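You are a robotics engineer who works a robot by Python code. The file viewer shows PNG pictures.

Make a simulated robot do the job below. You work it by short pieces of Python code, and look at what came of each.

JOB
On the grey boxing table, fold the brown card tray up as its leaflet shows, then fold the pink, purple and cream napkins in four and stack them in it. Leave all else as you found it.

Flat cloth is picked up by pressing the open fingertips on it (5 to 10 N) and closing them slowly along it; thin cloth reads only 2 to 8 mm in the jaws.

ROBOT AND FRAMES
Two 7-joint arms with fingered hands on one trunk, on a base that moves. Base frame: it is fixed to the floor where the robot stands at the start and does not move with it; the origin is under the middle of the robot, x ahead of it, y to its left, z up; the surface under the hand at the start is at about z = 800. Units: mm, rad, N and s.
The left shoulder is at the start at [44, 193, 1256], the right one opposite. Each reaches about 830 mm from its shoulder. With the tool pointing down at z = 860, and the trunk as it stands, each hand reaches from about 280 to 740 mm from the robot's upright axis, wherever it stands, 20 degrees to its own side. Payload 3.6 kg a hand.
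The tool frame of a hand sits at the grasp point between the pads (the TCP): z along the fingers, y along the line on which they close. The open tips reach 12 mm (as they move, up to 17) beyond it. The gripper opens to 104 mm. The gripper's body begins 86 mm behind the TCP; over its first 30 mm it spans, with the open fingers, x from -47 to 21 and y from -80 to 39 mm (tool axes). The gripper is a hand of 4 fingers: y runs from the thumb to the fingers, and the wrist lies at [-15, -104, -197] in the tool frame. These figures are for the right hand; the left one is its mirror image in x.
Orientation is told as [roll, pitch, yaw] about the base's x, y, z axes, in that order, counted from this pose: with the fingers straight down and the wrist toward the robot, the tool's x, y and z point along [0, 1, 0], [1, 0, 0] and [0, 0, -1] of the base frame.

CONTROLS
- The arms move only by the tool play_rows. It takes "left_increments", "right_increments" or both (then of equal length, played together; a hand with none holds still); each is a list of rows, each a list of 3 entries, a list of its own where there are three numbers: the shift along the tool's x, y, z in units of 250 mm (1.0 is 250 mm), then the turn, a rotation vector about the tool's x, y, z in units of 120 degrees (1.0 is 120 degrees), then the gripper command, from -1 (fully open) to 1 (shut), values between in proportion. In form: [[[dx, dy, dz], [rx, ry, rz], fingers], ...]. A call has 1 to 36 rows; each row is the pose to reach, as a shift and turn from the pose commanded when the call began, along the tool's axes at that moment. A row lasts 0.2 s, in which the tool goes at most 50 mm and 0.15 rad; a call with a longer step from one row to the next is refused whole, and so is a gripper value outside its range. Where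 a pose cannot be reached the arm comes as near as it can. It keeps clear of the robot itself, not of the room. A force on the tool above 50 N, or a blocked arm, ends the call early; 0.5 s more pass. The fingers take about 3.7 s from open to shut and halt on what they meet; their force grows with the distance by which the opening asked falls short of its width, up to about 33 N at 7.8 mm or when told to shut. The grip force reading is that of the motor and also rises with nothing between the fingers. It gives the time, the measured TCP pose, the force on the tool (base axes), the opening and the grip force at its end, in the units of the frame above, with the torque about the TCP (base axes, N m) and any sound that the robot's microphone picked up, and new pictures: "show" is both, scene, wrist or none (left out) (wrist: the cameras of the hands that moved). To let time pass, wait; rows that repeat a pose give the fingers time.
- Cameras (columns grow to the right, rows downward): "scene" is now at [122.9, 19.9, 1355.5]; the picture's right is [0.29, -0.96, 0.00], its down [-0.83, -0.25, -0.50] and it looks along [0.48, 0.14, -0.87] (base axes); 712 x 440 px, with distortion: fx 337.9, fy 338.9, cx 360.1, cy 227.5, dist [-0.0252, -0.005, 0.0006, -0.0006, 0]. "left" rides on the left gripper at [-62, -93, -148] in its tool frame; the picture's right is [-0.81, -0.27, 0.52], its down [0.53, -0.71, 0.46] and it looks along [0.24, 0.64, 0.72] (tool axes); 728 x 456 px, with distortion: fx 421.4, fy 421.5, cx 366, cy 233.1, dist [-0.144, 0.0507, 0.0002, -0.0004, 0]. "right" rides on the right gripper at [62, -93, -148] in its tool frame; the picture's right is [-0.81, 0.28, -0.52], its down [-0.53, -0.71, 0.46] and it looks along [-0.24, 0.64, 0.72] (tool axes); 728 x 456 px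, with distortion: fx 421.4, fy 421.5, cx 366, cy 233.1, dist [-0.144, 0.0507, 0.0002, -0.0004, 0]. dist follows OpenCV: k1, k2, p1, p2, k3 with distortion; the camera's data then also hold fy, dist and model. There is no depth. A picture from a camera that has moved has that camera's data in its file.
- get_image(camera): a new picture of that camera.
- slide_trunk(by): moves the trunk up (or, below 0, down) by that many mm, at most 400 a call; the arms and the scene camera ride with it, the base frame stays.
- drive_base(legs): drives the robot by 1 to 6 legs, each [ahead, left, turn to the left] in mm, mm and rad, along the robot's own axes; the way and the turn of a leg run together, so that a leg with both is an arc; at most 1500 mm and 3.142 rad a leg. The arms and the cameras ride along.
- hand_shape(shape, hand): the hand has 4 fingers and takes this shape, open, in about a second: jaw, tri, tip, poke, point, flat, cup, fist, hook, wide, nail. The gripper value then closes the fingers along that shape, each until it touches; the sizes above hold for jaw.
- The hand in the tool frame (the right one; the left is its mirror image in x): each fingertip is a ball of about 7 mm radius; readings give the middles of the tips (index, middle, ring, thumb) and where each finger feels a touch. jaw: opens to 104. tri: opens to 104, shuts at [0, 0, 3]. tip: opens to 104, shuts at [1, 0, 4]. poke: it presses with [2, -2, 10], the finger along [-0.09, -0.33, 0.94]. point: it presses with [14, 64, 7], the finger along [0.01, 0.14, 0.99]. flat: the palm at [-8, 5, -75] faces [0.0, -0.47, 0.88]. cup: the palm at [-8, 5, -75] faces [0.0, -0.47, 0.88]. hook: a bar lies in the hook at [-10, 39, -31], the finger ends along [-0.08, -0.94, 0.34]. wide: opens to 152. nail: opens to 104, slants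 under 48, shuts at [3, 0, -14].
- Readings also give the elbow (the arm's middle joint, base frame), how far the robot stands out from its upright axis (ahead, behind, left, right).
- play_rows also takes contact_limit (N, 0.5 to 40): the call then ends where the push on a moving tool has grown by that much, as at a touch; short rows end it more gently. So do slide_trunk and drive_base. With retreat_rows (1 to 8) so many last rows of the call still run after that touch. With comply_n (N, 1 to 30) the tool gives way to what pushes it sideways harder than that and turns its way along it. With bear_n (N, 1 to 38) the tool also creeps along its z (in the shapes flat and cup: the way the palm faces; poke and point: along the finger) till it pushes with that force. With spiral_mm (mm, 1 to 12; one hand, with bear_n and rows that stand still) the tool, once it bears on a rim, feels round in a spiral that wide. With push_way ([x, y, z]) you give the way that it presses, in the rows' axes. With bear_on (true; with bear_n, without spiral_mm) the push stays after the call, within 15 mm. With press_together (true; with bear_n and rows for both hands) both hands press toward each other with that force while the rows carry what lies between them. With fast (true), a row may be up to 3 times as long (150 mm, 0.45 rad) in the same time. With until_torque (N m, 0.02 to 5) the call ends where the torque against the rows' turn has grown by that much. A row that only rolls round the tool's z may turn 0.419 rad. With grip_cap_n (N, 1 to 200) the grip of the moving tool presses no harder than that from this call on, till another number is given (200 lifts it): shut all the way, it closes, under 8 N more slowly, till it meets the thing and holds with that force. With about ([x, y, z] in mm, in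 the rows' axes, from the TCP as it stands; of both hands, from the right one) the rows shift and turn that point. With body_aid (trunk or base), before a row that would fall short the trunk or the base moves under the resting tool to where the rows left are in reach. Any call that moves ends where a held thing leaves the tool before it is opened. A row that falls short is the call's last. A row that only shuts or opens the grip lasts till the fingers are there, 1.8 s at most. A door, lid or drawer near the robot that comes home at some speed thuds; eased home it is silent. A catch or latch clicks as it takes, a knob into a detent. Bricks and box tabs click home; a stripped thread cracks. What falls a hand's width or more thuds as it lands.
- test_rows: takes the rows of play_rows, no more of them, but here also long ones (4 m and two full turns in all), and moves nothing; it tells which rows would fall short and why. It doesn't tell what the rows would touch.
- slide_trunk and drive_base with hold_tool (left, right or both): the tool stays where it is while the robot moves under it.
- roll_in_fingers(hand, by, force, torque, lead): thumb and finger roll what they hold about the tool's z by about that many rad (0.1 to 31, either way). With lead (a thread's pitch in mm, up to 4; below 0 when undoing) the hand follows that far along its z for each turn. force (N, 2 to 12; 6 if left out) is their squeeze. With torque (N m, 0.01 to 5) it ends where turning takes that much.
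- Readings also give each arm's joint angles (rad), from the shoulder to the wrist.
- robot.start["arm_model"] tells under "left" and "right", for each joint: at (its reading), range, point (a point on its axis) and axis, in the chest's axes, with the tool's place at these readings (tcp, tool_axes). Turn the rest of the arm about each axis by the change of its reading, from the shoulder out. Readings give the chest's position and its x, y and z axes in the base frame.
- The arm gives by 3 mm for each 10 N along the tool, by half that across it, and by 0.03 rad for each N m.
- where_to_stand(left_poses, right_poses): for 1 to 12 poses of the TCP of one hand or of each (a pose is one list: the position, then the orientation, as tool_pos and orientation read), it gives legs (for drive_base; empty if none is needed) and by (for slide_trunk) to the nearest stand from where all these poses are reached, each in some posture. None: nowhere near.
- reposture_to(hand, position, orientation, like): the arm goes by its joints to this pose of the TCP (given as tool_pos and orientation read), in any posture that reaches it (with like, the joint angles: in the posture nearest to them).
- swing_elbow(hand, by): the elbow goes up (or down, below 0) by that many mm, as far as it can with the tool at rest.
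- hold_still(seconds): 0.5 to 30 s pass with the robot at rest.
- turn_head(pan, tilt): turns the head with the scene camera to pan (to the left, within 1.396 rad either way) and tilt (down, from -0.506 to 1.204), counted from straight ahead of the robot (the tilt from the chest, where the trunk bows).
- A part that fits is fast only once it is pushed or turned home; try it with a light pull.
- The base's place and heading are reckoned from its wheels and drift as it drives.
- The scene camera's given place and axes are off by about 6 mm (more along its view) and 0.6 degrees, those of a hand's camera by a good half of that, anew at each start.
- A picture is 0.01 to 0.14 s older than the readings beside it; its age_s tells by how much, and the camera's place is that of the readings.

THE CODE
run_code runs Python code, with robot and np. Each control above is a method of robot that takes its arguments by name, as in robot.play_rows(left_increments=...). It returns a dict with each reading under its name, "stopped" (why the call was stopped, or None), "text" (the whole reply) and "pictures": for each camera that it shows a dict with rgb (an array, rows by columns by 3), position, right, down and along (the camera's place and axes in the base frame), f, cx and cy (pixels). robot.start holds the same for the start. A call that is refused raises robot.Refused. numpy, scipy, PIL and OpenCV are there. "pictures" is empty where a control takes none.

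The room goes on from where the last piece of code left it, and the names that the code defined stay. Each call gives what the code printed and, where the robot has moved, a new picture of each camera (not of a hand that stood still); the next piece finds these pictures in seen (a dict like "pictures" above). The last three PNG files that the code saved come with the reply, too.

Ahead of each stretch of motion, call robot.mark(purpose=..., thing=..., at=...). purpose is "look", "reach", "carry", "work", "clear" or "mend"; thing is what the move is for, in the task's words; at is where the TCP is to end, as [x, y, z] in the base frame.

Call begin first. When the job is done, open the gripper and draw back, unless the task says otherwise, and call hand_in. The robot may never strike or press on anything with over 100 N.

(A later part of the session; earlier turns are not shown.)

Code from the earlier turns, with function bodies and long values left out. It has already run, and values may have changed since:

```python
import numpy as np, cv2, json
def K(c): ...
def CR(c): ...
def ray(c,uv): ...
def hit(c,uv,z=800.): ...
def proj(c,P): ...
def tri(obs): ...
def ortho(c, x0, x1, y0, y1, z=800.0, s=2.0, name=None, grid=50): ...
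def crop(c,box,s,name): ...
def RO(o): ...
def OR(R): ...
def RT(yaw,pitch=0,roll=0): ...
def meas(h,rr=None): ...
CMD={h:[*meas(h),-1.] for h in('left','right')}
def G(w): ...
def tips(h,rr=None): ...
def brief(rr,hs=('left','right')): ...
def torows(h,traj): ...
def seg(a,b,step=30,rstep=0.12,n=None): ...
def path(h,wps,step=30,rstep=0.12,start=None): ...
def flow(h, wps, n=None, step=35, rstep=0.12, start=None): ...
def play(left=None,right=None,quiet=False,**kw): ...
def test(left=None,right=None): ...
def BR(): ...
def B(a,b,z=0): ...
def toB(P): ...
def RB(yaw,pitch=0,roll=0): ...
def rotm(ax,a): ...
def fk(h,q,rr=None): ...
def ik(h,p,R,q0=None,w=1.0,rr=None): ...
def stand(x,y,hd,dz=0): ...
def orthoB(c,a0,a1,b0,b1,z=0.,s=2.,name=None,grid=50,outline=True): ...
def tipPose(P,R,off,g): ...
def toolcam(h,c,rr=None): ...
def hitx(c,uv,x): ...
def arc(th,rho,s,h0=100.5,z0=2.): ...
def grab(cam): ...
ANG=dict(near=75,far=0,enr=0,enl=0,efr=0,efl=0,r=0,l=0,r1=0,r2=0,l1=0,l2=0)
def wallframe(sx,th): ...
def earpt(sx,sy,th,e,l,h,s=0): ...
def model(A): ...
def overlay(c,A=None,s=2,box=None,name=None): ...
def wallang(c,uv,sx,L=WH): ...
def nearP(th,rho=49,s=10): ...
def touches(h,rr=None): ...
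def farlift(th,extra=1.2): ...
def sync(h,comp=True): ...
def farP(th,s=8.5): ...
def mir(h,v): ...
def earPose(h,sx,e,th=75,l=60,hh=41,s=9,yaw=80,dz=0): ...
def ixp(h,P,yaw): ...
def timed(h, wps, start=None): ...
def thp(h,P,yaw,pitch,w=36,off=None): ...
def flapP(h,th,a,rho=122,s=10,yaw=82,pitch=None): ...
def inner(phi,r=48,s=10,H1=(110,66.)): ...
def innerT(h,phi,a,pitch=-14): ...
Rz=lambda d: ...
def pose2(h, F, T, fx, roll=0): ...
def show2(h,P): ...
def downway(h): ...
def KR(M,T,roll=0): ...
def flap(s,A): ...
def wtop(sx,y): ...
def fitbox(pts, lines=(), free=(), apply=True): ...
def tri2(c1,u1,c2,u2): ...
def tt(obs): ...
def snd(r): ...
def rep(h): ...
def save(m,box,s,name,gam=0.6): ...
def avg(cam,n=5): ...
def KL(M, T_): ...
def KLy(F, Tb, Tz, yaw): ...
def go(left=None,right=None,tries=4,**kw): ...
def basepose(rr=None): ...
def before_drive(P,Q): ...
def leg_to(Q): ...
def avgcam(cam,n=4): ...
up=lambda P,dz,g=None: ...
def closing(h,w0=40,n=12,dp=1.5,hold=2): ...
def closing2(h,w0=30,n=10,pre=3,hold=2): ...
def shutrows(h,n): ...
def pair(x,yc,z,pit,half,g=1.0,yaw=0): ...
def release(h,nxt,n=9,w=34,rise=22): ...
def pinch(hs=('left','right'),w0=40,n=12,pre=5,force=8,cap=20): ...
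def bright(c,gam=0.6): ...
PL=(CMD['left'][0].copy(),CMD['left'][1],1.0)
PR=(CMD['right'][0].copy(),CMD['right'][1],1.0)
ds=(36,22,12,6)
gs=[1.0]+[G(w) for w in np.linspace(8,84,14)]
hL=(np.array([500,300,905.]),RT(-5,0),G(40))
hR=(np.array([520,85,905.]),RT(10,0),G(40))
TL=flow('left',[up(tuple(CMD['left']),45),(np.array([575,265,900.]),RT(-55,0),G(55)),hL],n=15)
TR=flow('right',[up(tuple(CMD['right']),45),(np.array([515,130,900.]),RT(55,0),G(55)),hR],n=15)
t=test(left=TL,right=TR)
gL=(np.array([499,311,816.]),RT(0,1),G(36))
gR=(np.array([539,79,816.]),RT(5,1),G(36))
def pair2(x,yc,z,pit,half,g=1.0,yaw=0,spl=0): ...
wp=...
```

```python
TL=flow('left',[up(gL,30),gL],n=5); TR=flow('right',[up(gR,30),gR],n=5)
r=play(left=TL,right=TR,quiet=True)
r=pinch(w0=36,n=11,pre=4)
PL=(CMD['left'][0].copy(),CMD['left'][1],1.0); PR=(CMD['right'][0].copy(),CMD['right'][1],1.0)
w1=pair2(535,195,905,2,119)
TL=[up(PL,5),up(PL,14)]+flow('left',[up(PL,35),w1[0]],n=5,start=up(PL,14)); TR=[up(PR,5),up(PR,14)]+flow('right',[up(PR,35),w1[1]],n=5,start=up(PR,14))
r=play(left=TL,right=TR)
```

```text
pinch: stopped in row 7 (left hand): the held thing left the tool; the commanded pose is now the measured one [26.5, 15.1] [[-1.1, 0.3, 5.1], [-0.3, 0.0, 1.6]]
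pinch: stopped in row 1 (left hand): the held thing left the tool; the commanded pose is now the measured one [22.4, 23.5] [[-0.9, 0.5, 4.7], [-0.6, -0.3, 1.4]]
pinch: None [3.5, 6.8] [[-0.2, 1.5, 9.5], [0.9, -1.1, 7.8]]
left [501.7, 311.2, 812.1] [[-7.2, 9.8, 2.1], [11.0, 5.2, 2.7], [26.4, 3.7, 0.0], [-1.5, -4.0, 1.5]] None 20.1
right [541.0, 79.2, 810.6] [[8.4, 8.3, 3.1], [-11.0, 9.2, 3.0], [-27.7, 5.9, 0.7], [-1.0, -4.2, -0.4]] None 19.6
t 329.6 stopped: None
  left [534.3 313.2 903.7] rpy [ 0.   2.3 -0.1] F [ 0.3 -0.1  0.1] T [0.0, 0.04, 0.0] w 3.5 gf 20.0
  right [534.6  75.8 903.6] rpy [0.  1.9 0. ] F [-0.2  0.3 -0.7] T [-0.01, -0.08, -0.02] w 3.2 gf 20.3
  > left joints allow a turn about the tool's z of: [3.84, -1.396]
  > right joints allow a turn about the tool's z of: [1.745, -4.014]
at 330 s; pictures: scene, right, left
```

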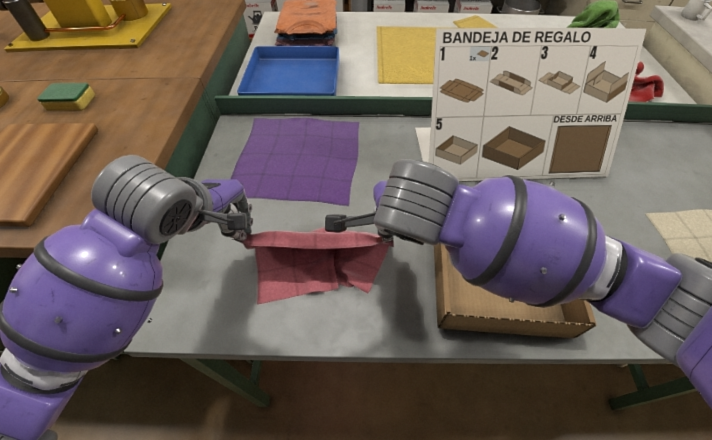

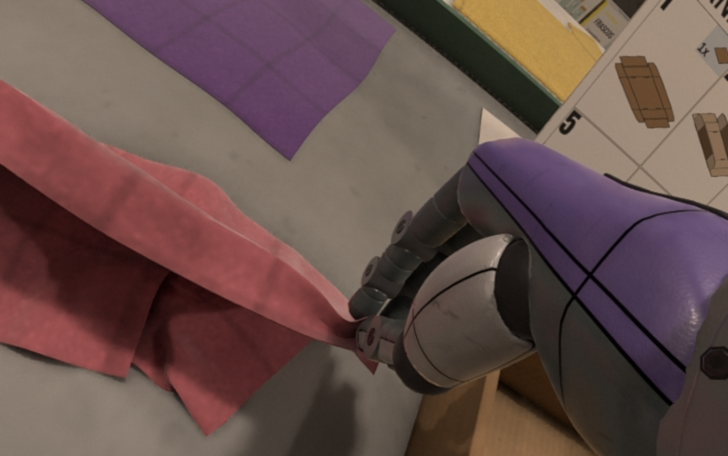

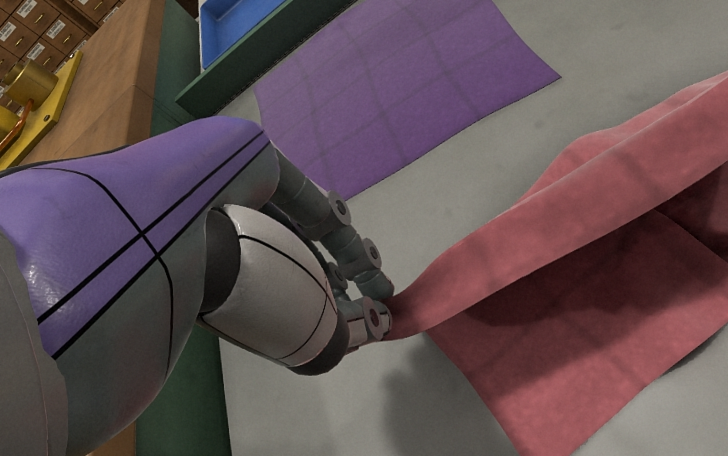

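```python
wp=[pair2(545,195,985,3,123),pair2(520,195,1050,5,124.5),pair2(478,195,1074,6,124.5)]
TL=flow('left',[w[0] for w in wp],n=11); TR=flow('right',[w[1] for w in wp],n=11)
TL+=[TL[-1]]; TR+=[TR[-1]]
t=test(left=TL,right=TR)
if 'every row is in reach' in t['text']:
    r=play(left=TL,right=TR)
```

```text
every row is in reach
left fingertips at the last pose, as now bent (base frame): [[487.0, 311.0, 1069.0], [482.0, 330.0, 1070.0], [482.0, 346.0, 1072.0], [474.0, 317.0, 1072.0]]
right fingertips at the last pose, as now bent (base frame): [[485.0, 75.0, 1068.0], [486.0, 59.0, 1068.0], [482.0, 42.0, 1071.0], [475.0, 67.0, 1073.0]]
t 332.4 stopped: None
  left [ 477.8  318.3 1072.2] rpy [0.1 6.4 0. ] F [ 0.  -3.4  0.3] T [-0.04, 0.02, 0.0] w 3.2 gf 20.5
  right [ 478.3   70.8 1072.6] rpy [0.1 5.8 0. ] F [-0.1  3.2 -0.4] T [0.09, -0.04, 0.0] w 3.2 gf 20.3
  > left joints allow a turn about the tool's z of: [4.014, -2.094]
  > right joints allow a turn about the tool's z of: [2.094, -4.363]
at 333 s; pictures: scene, right, left
```

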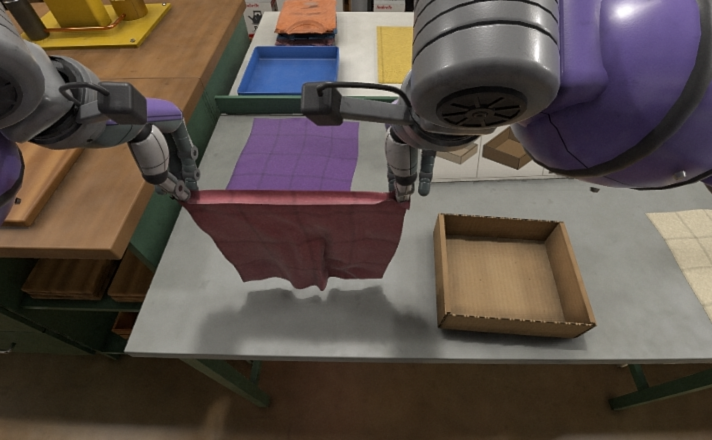

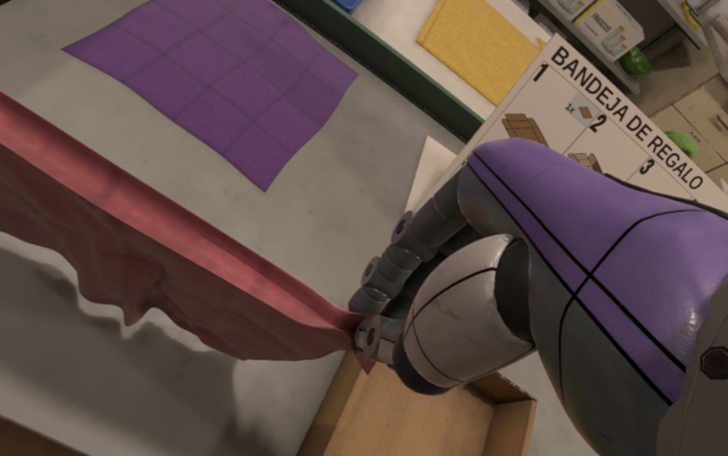

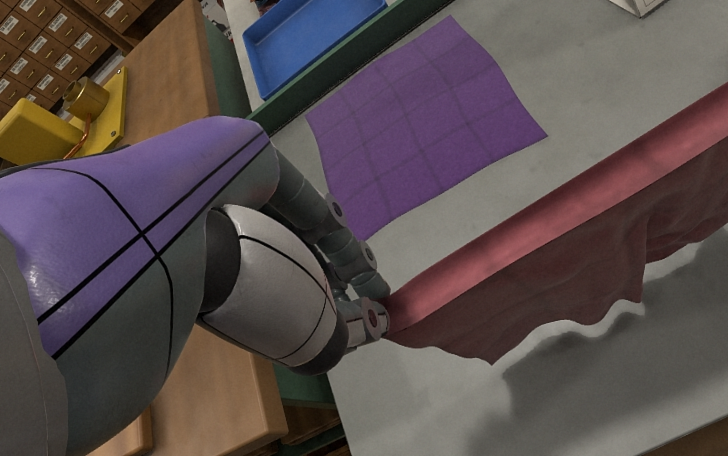

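```python
cs=avgcam('scene'); cl=avgcam('left'); cr=avgcam('right')
save(cs['rgb'].astype(float),(170,175,430,320),5,'a.png')
save(cl['rgb'].astype(float),(370,80,728,390),3,'b.png',0.5)
save(cr['rgb'].astype(float),(0,90,380,400),3,'c.png',0.5)
```

```text
at 335 s; pictures: a.png, b.png, c.png
```

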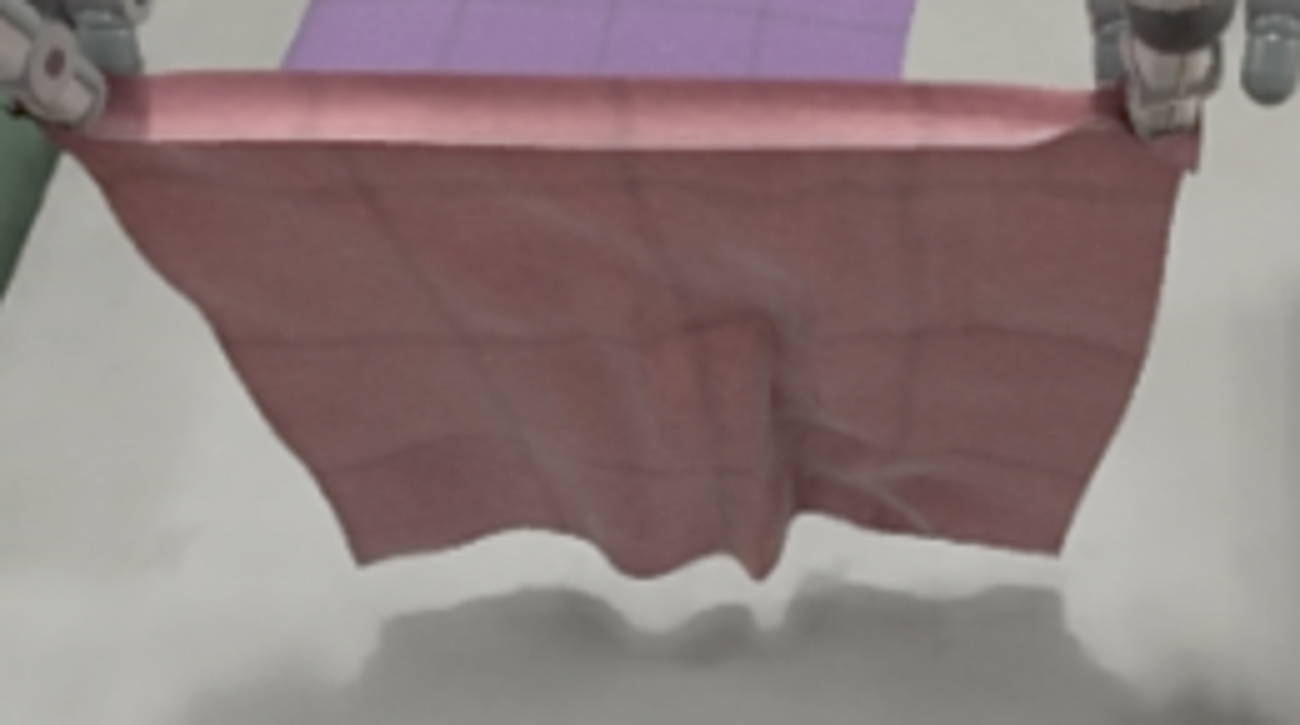

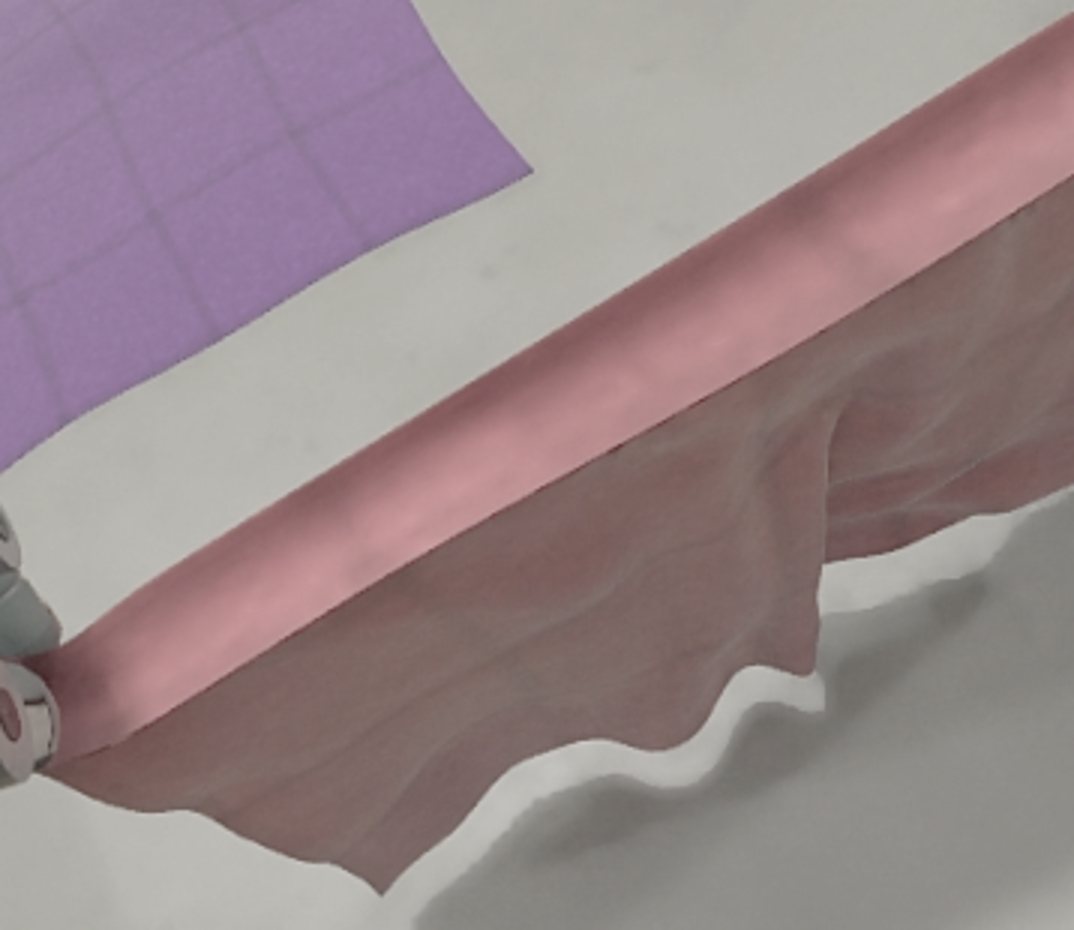

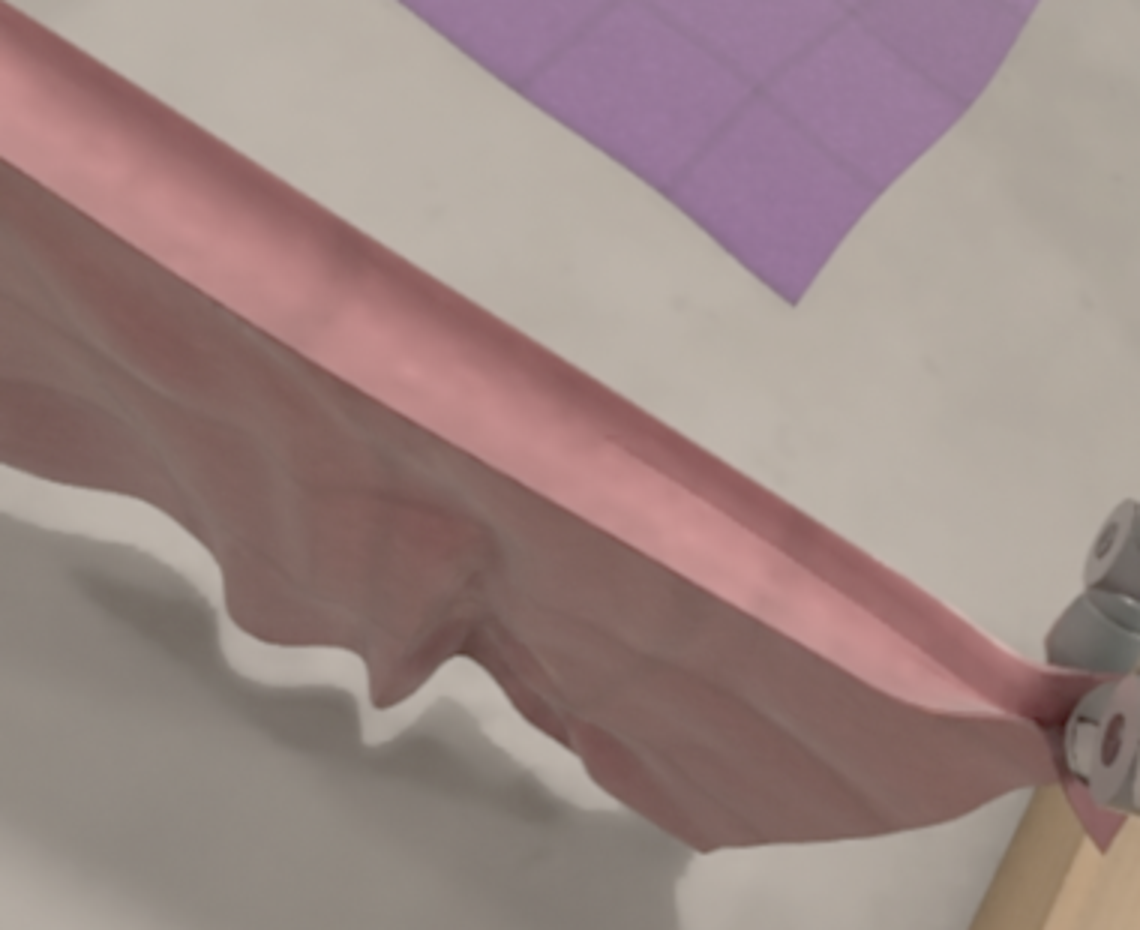

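```python
print(tri([(cs,(242,288)),(cl,(497.7,377.7))]))
print(tri([(cs,(381.6,285.6)),(cr,(235,373.3))]))
print(tri([(cs,(170+762/5,175+580/5)),(cr,(378/3,90+708/3)),(cl,(370+812/3,80+675/3))]))
print(tri([(cs,(170+800/5,175+513/5)),(cr,(462/3,90+655/3))]))
```

```text
(array([468.7, 316. , 842.7]), [0.1, 0.1])
(array([471.1,  78.6, 852.6]), [3.2, 3.2])
(array([467.8, 179. , 831. ]), [3.0, 4.2, 2.2])
(array([489.3, 165.7, 843. ]), [3.1, 3.1])
at 335 s; pictures: none, as the robot has not moved
```

```python
wp=[pair2(484,195,1042,6,123),pair2(525,195,1005,6,123),pair2(590,195,958,4,123),pair2(648,195,912,0,123)]
TL=flow('left',[w[0] for w in wp],n=13); TR=flow('right',[w[1] for w in wp],n=13)
r=play(left=TL,right=TR)
cs=avgcam('scene'); cl=avgcam('left'); cr=avgcam('right')
ortho(bright(cs,.8),440,700,30,370,801,2.5,'c.png',grid=20)
```

```text
t 338.5 stopped: None
  left [646.7 317.7 909.9] rpy [-0.1  0.7 -0.1] F [ 0.  -1.9  0.5] T [0.0, 0.03, 0.02] w 3.2 gf 19.9
  right [647.4  72.2 910.4] rpy [-0.2  0.4 -0.1] F [ 0.1  1.8 -0.1] T [0.01, 0.0, -0.01] w 3.2 gf 20.5
  > left joints allow a turn about the tool's z of: [1.92, -2.269]
  > right joints allow a turn about the tool's z of: [1.745, -2.094]
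at 339 s; pictures: scene, right, left, c.png
```

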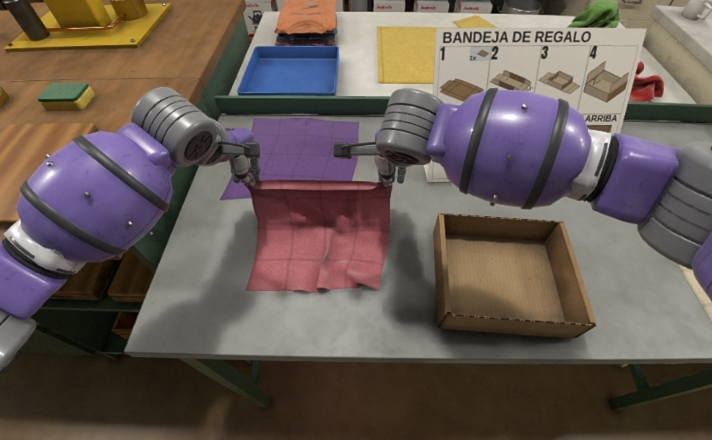

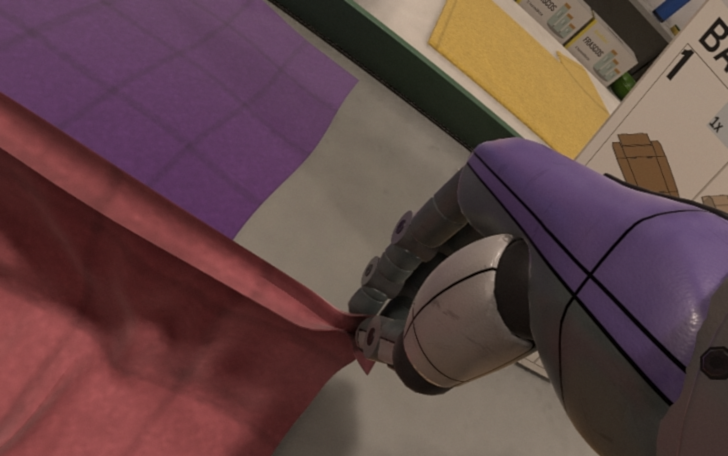

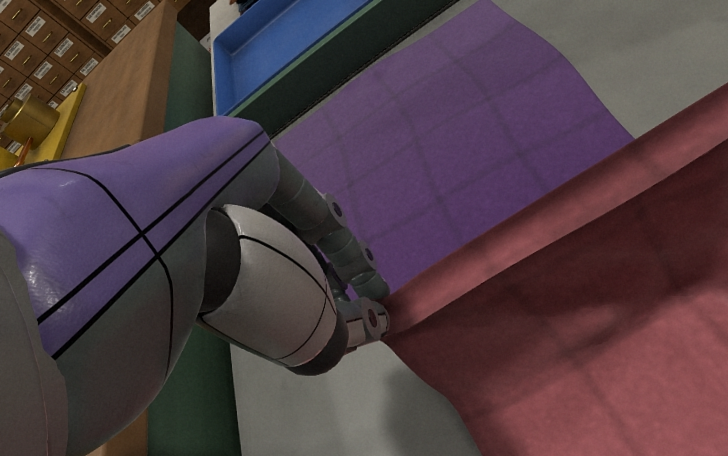

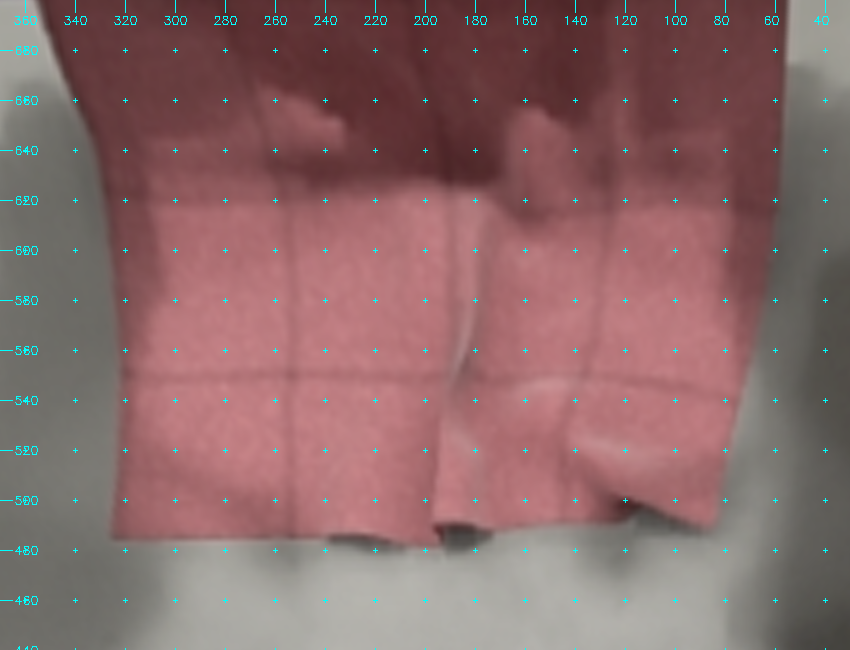

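```python
def LR(x,yl,yr,z,pit=0,g=1.0,dx=0):
    return (np.array([x-dx,yl,z],float),RT(0,pit),g),(np.array([x+dx,yr,z],float),RT(0,pit),g)
wp=[LR(610,317,73,897,-4),LR(565,311,80,866,-6),LR(533,304,89,834,-3,dx=1),LR(524,303,90,817,0,dx=2)]
TL=flow('left',[w[0] for w in wp],n=11); TR=flow('right',[w[1] for w in wp],n=11)
r=play(left=TL,right=TR,quiet=True)
a=wp[-1]; b=LR(524,319,71,817,0,dx=2)
r=play(left=[a[0]]*3+seg(a[0],b[0],n=6),right=[a[1]]*3+seg(a[1],b[1],n=6),bear_n=6)
sync('left'); sync('right')
cs=avgcam('scene'); cl=avgcam('left'); cr=avgcam('right')
ortho(bright(cs,.8),440,700,30,370,802,2.5,'c.png',grid=20)
```

```text
t 343.9 stopped: None
  left [520.6 317.1 812.4] rpy [-0.3  0.2 -0.2] F [-0.4 -3.4  5.8] T [-0.01, -0.02, 0.02] w 3.2 gf 19.9
  right [525.2  73.3 811.9] rpy [ 0.2 -0.1  0.1] F [0.1 3.  4.9] T [0.1, -0.1, 0.04] w 3.2 gf 19.5
  > left joints allow a turn about the tool's z of: [3.84, -2.269]
  > right joints allow a turn about the tool's z of: [1.92, -1.222]
at 344 s; pictures: scene, right, left, c.png
```

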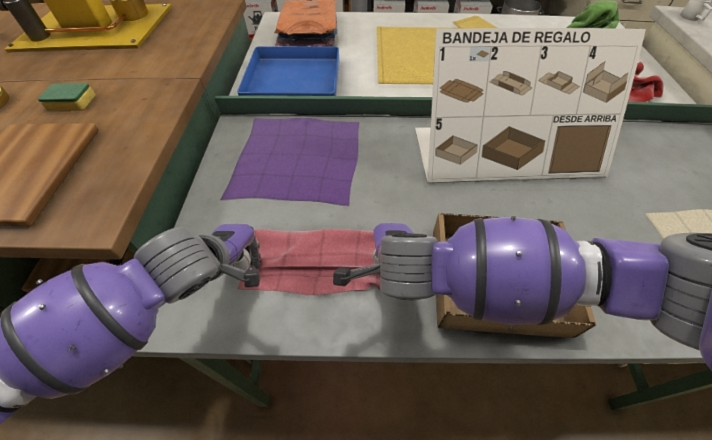

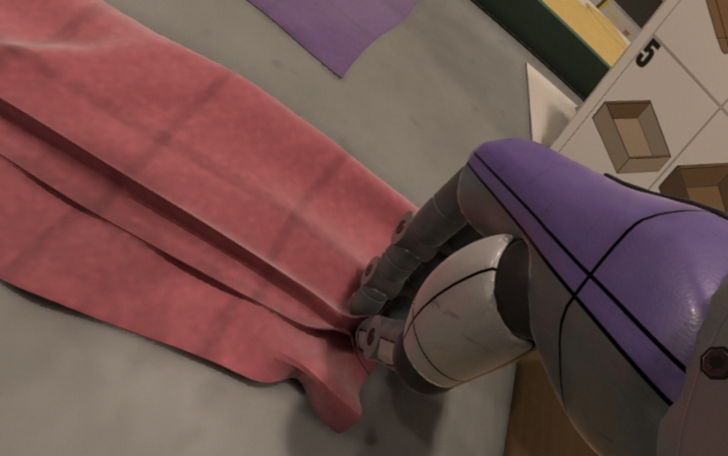

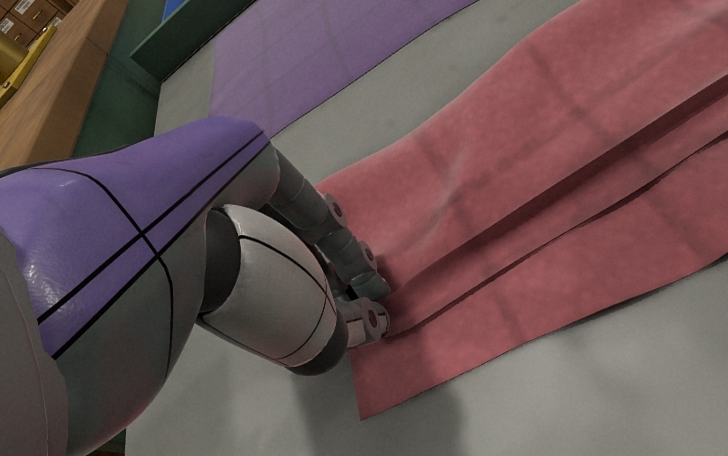

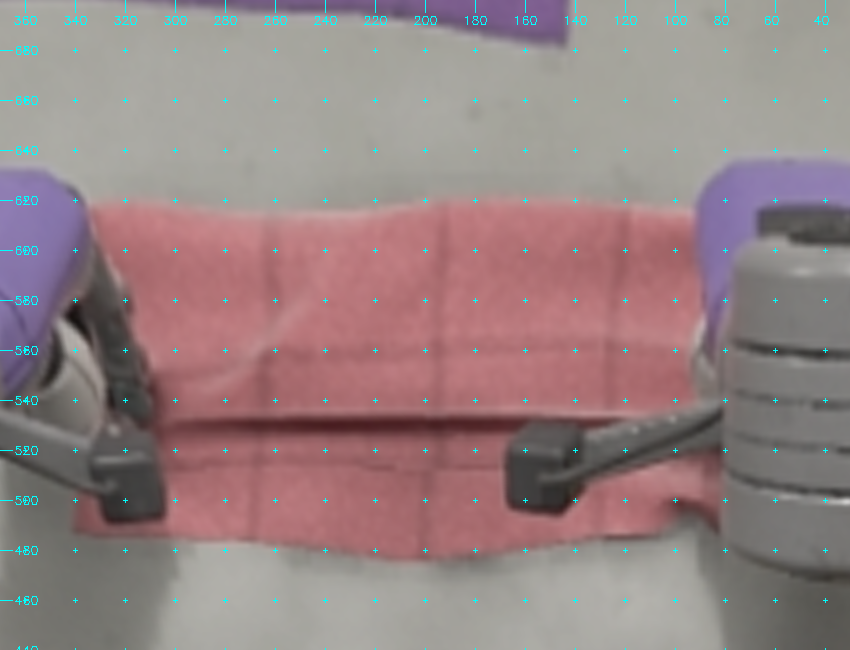

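```python
a=LR(522,318,72,820,0,dx=2); b=LR(511,318,72,819,0,dx=2); c=LR(510,318,72,814,0,dx=2)
r=play(left=[a[0],b[0],c[0]],right=[a[1],b[1],c[1]],quiet=True)
TL=[c[0]]*2; TR=[c[1]]*2
for w in np.linspace(6,40,8):
    q=LR(510-(w-4)/2,318,72,814,0,G(w),dx=2); TL.append(q[0]); TR.append(q[1])
r=play(left=TL,right=TR,bear_n=4,quiet=True)
sync('left'); sync('right')
hL=(np.array([590,240,890.]),RT(-70,0),G(70)); hR=(np.array([505,150,890.]),RT(70,0),G(70))
TL=[up(tuple(CMD['left']),10)]+flow('left',[up(tuple(CMD['left']),50,G(45)),hL],n=12,start=up(tuple(CMD['left']),10))
TR=[up(tuple(CMD['right']),10)]+flow('right',[up(tuple(CMD['right']),50,G(45)),hR],n=12,start=up(tuple(CMD['right']),10))
t=test(left=TL,right=TR)
if 'every row is in reach' in t['text']:
    robot.mark(purpose='reach',thing='pink napkin, second fold',at=[585.,195.,812.])
    r=go(left=TL,right=TR)
    cs=avgcam('scene'); cl=avgcam('left'); cr=avgcam('right')
    ortho(bright(cl),420,680,30,370,802,2.5,'a.png',grid=20)
    ortho(bright(cr),420,680,30,370,802,2.5,'b.png',grid=20)
    ortho(bright(cs,.8),420,680,30,370,802,2.5,'c.png',grid=20)
```

```text
every row is in reach
left fingertips at the last pose, as now bent (base frame): [[594.0, 210.0, 885.0], [610.0, 216.0, 885.0], [625.0, 222.0, 889.0], [580.0, 267.0, 886.0]]
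right fingertips at the last pose, as now bent (base frame): [[509.0, 180.0, 886.0], [525.0, 174.0, 886.0], [540.0, 165.0, 889.0], [495.0, 123.0, 887.0]]
t 350.9 stopped: None
  left [589.3 239.4 889.6] rpy [ -0.3   0.  -70.2] F [ 0.1 -0.2  0.3] T [0.04, 0.03, -0.01] w 67.8 gf 0.0
  right [504.6 150.1 890.5] rpy [-0.2 -0.1 70.1] F [-0.1 -0.2  0.1] T [0.04, -0.02, 0.0] w 68.6 gf 0.0
  > left joints allow a turn about the tool's z of: [2.269, -2.443]
  > right joints allow a turn about the tool's z of: [2.793, -0.175]
at 351 s; pictures: scene, right, left, a.png, b.png, c.png
```

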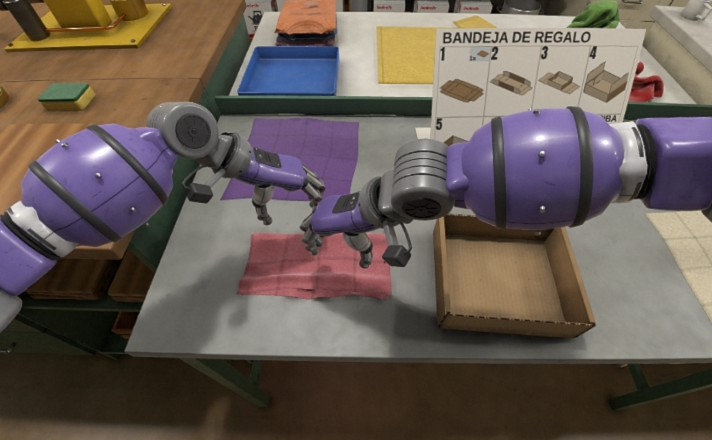

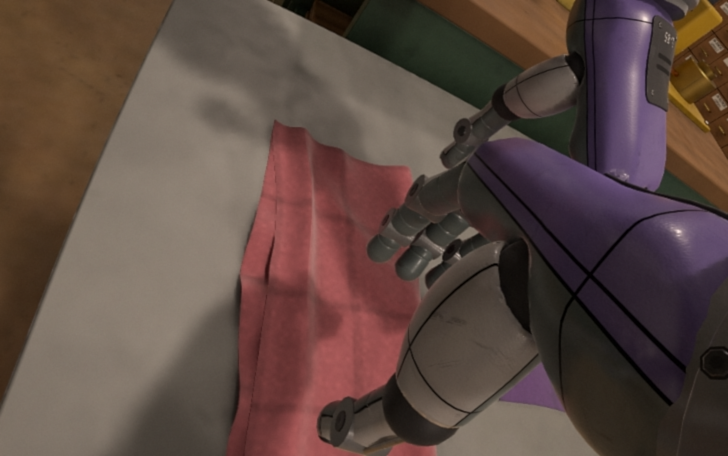

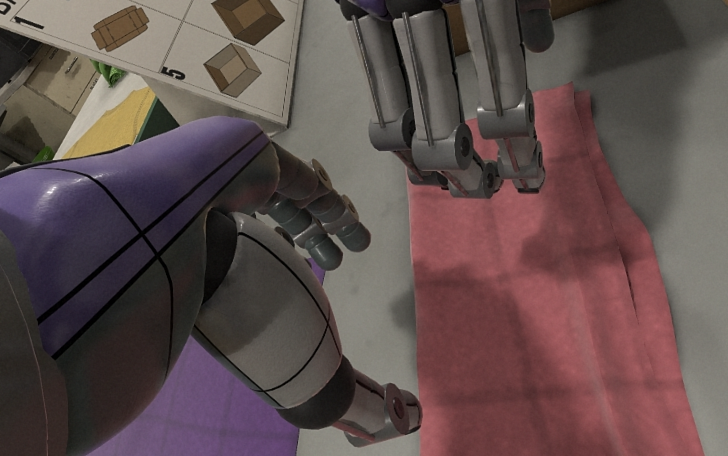

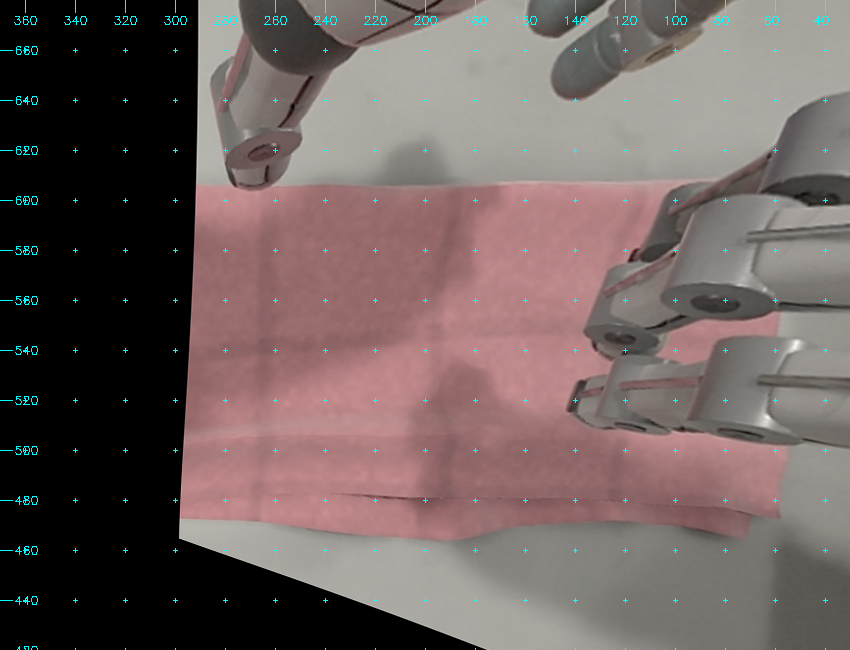

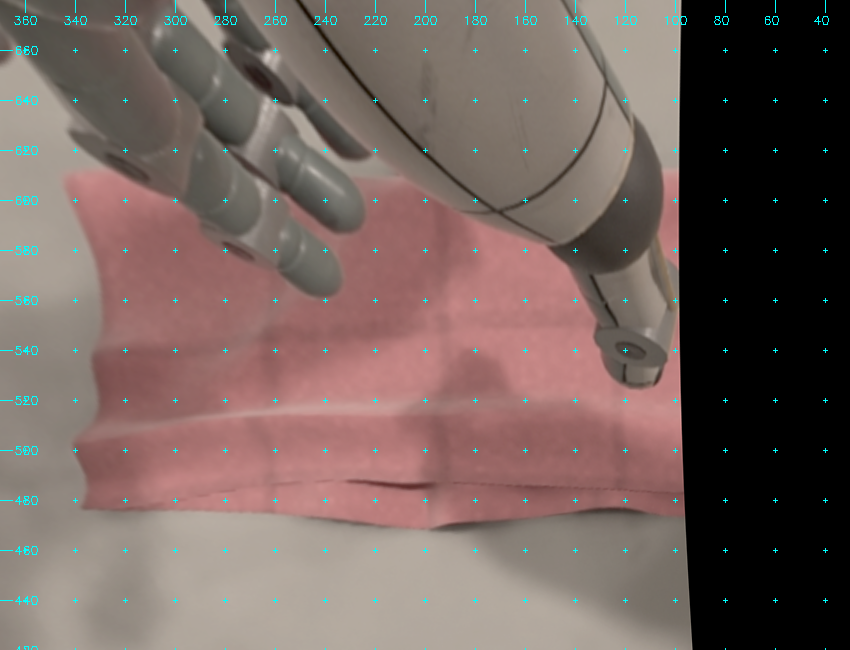

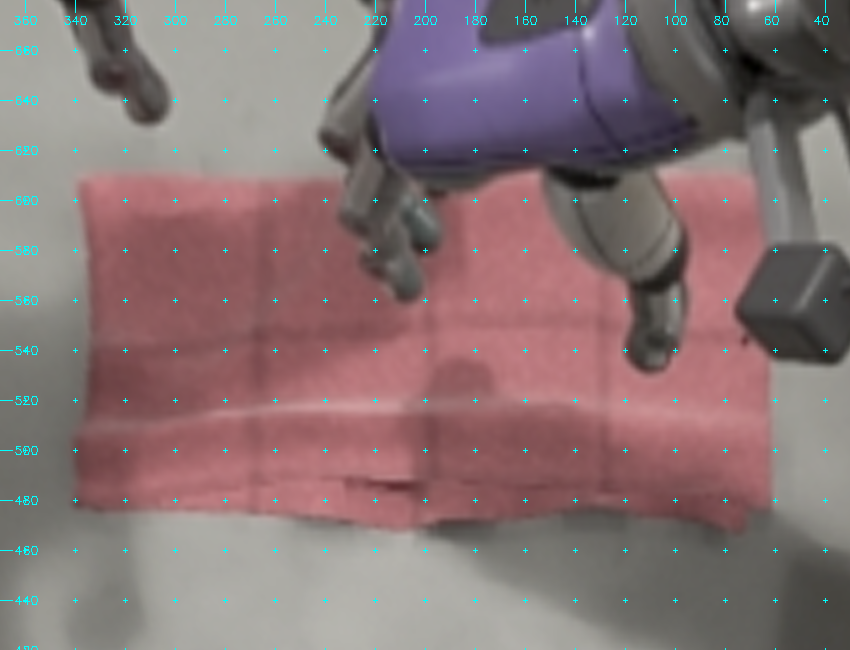

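```python
gL=(np.array([578,195,817.]),RT(-90,1),G(72)); gR=(np.array([497,195,817.]),RT(90,1),G(72))
TL=flow('left',[up(gL,28),gL],n=6); TR=flow('right',[up(gR,28),gR],n=6)
t=test(left=TL,right=TR)
assert 'every row is in reach' in t['text']
r=go(left=TL,right=TR,quiet=True)
robot.mark(purpose='work',thing='pink napkin, second fold',at=[578.,195.,812.])
r=pinch(w0=72,n=18,pre=4)
PL=(CMD['left'][0].copy(),CMD['left'][1],1.0); PR=(CMD['right'][0].copy(),CMD['right'][1],1.0)
ds=(5,12,24,40,60,80,100,118,130,134)
r=play(left=[up(PL,d) for d in ds],right=[up(PR,d) for d in ds])
cs=avgcam('scene'); cl=avgcam('left'); cr=avgcam('right')
crop(cs,(220,150,420,330),5,'b.png')
save(cr['rgb'].astype(float),(240,160,560,456),3,'c.png')
```

```text
every row is in reach
left fingertips at the last pose, as now bent (base frame): [[572.0, 153.0, 811.0], [589.0, 153.0, 811.0], [606.0, 152.0, 815.0], [577.0, 237.0, 814.0]]
right fingertips at the last pose, as now bent (base frame): [[491.0, 237.0, 813.0], [508.0, 237.0, 813.0], [525.0, 237.0, 816.0], [497.0, 152.0, 815.0]]
pinch: None [7.0, 5.9] [[-0.5, 0.4, 9.6], [-0.3, -0.2, 8.7]]
left [578.1, 194.5, 812.1] [[-5.4, 10.7, 2.6], [11.5, 8.2, 1.9], [27.6, 6.4, -0.4], [-1.2, -3.5, 1.0]] None 20.3
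right [497.3, 196.1, 811.5] [[6.0, 8.3, 3.0], [-10.8, 9.3, 3.2], [-28.1, 6.7, 1.2], [1.1, -6.1, 1.0]] None 19.4
t 365.4 stopped: None
  left [577.4 194.8 941.8] rpy [ -0.2   1.1 -89.9] F [-0.1 -0.1  0.1] T [0.03, 0.0, -0.01] w 6.5 gf 20.2
  right [497.3 194.4 940.7] rpy [-0.1  0.9 90. ] F [-0.1 -0.2 -0.6] T [0.07, -0.04, -0.03] w 5.7 gf 20.8
  > left joints allow a turn about the tool's z of: [2.269, -1.396]
  > right joints allow a turn about the tool's z of: [2.269, -1.222]
at 367 s; pictures: scene, right, left, b.png, c.png
```

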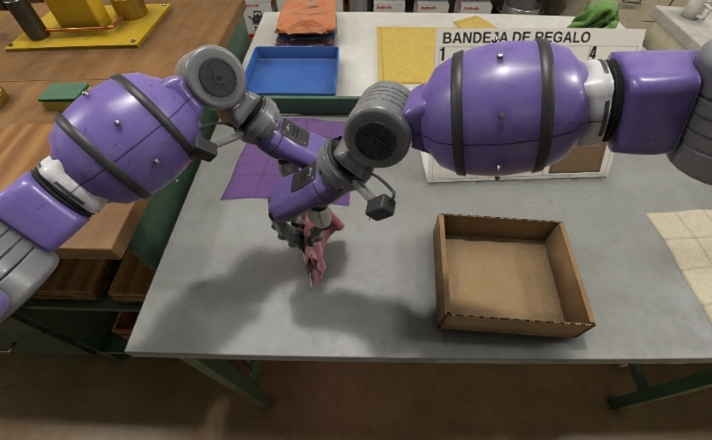

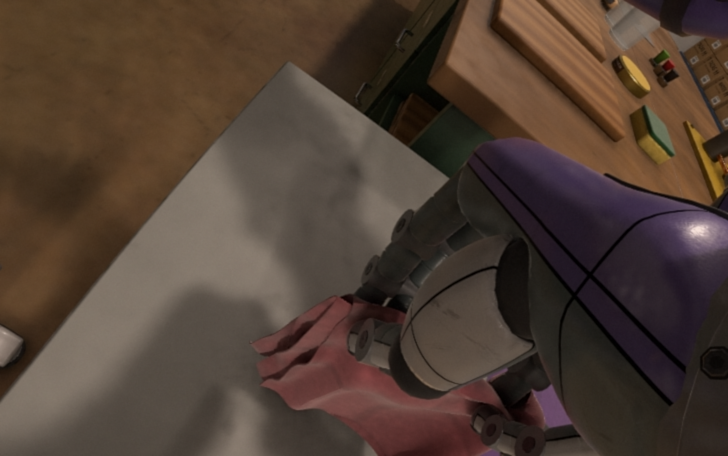

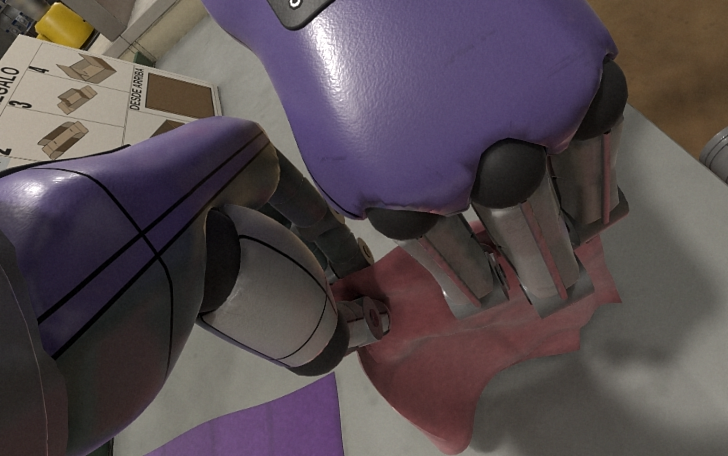

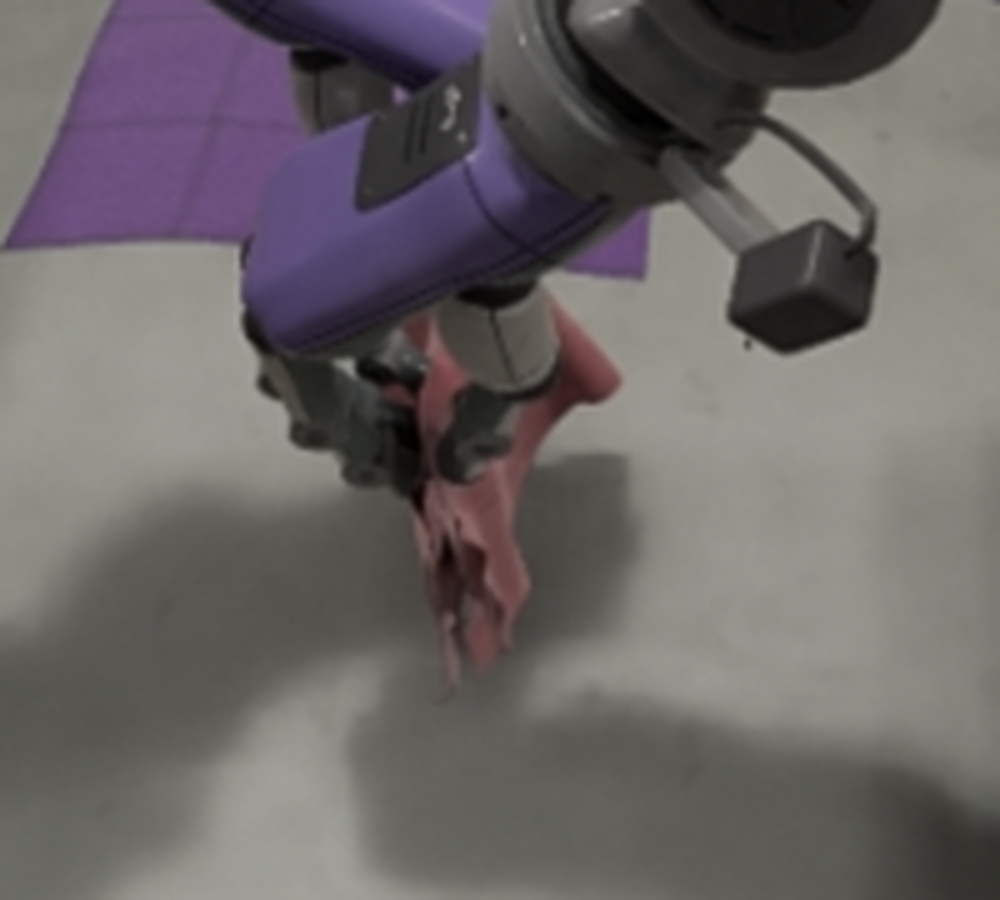

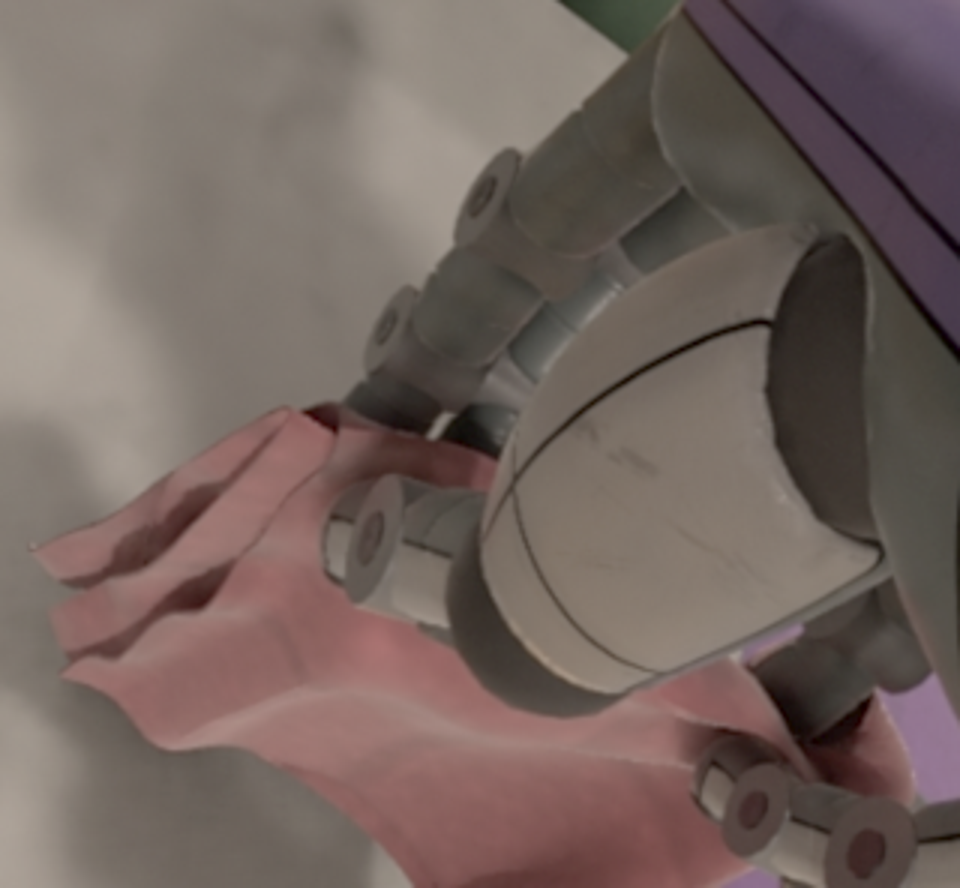

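```python
print(tri([(cs,(308.6,290)),(cr,(251,342))]))
print(tri([(cs,(321,280)),(cr,(261.5,386))]))
A=dict(near=85.5,far=85.5,enr=90,enl=90,efr=90,efl=90,r=90,r1=90,r2=92,l=90,l1=90,l2=92); ANG.update(A)
overlay(cs,ANG,s=5,box=(415,195,615,350),name='a.png')
# thumb profile in the tool frame (plane x=0)
pr,Rr=meas('right')[:2]
for uv in [(350,340),(362,362),(385,368),(402,380),(425,393),(450,390),(480,377),(520,362),(545,350),(560,380),(585,450)]:
    d=np.ravel(ray(cr,uv)); o=np.array(cr['position'])
    ot=Rr.T@(o-pr); dt=Rr.T@d; t_=-ot[0]/dt[0]; print(uv,(ot+t_*dt).round(0))
```

```text
(array([479.6, 207.7, 811.8]), [1.1, 1.1])
(array([500.2, 186.5, 808.9]), [2.2, 2.2])
(350, 340) [  0. -10.   7.]
(362, 362) [  0. -26. -11.]
(385, 368) [ -0. -33. -30.]
(402, 380) [  0. -40. -43.]
(425, 393) [  0. -47. -56.]
(450, 390) [  0. -48. -67.]
(480, 377) [  0. -47. -77.]
(520, 362) [  0. -46. -89.]
(545, 350) [  0. -45. -96.]
(560, 380) [   0.  -53. -100.]
(585, 450) [   0.  -66. -105.]
at 367 s; pictures: a.png
```

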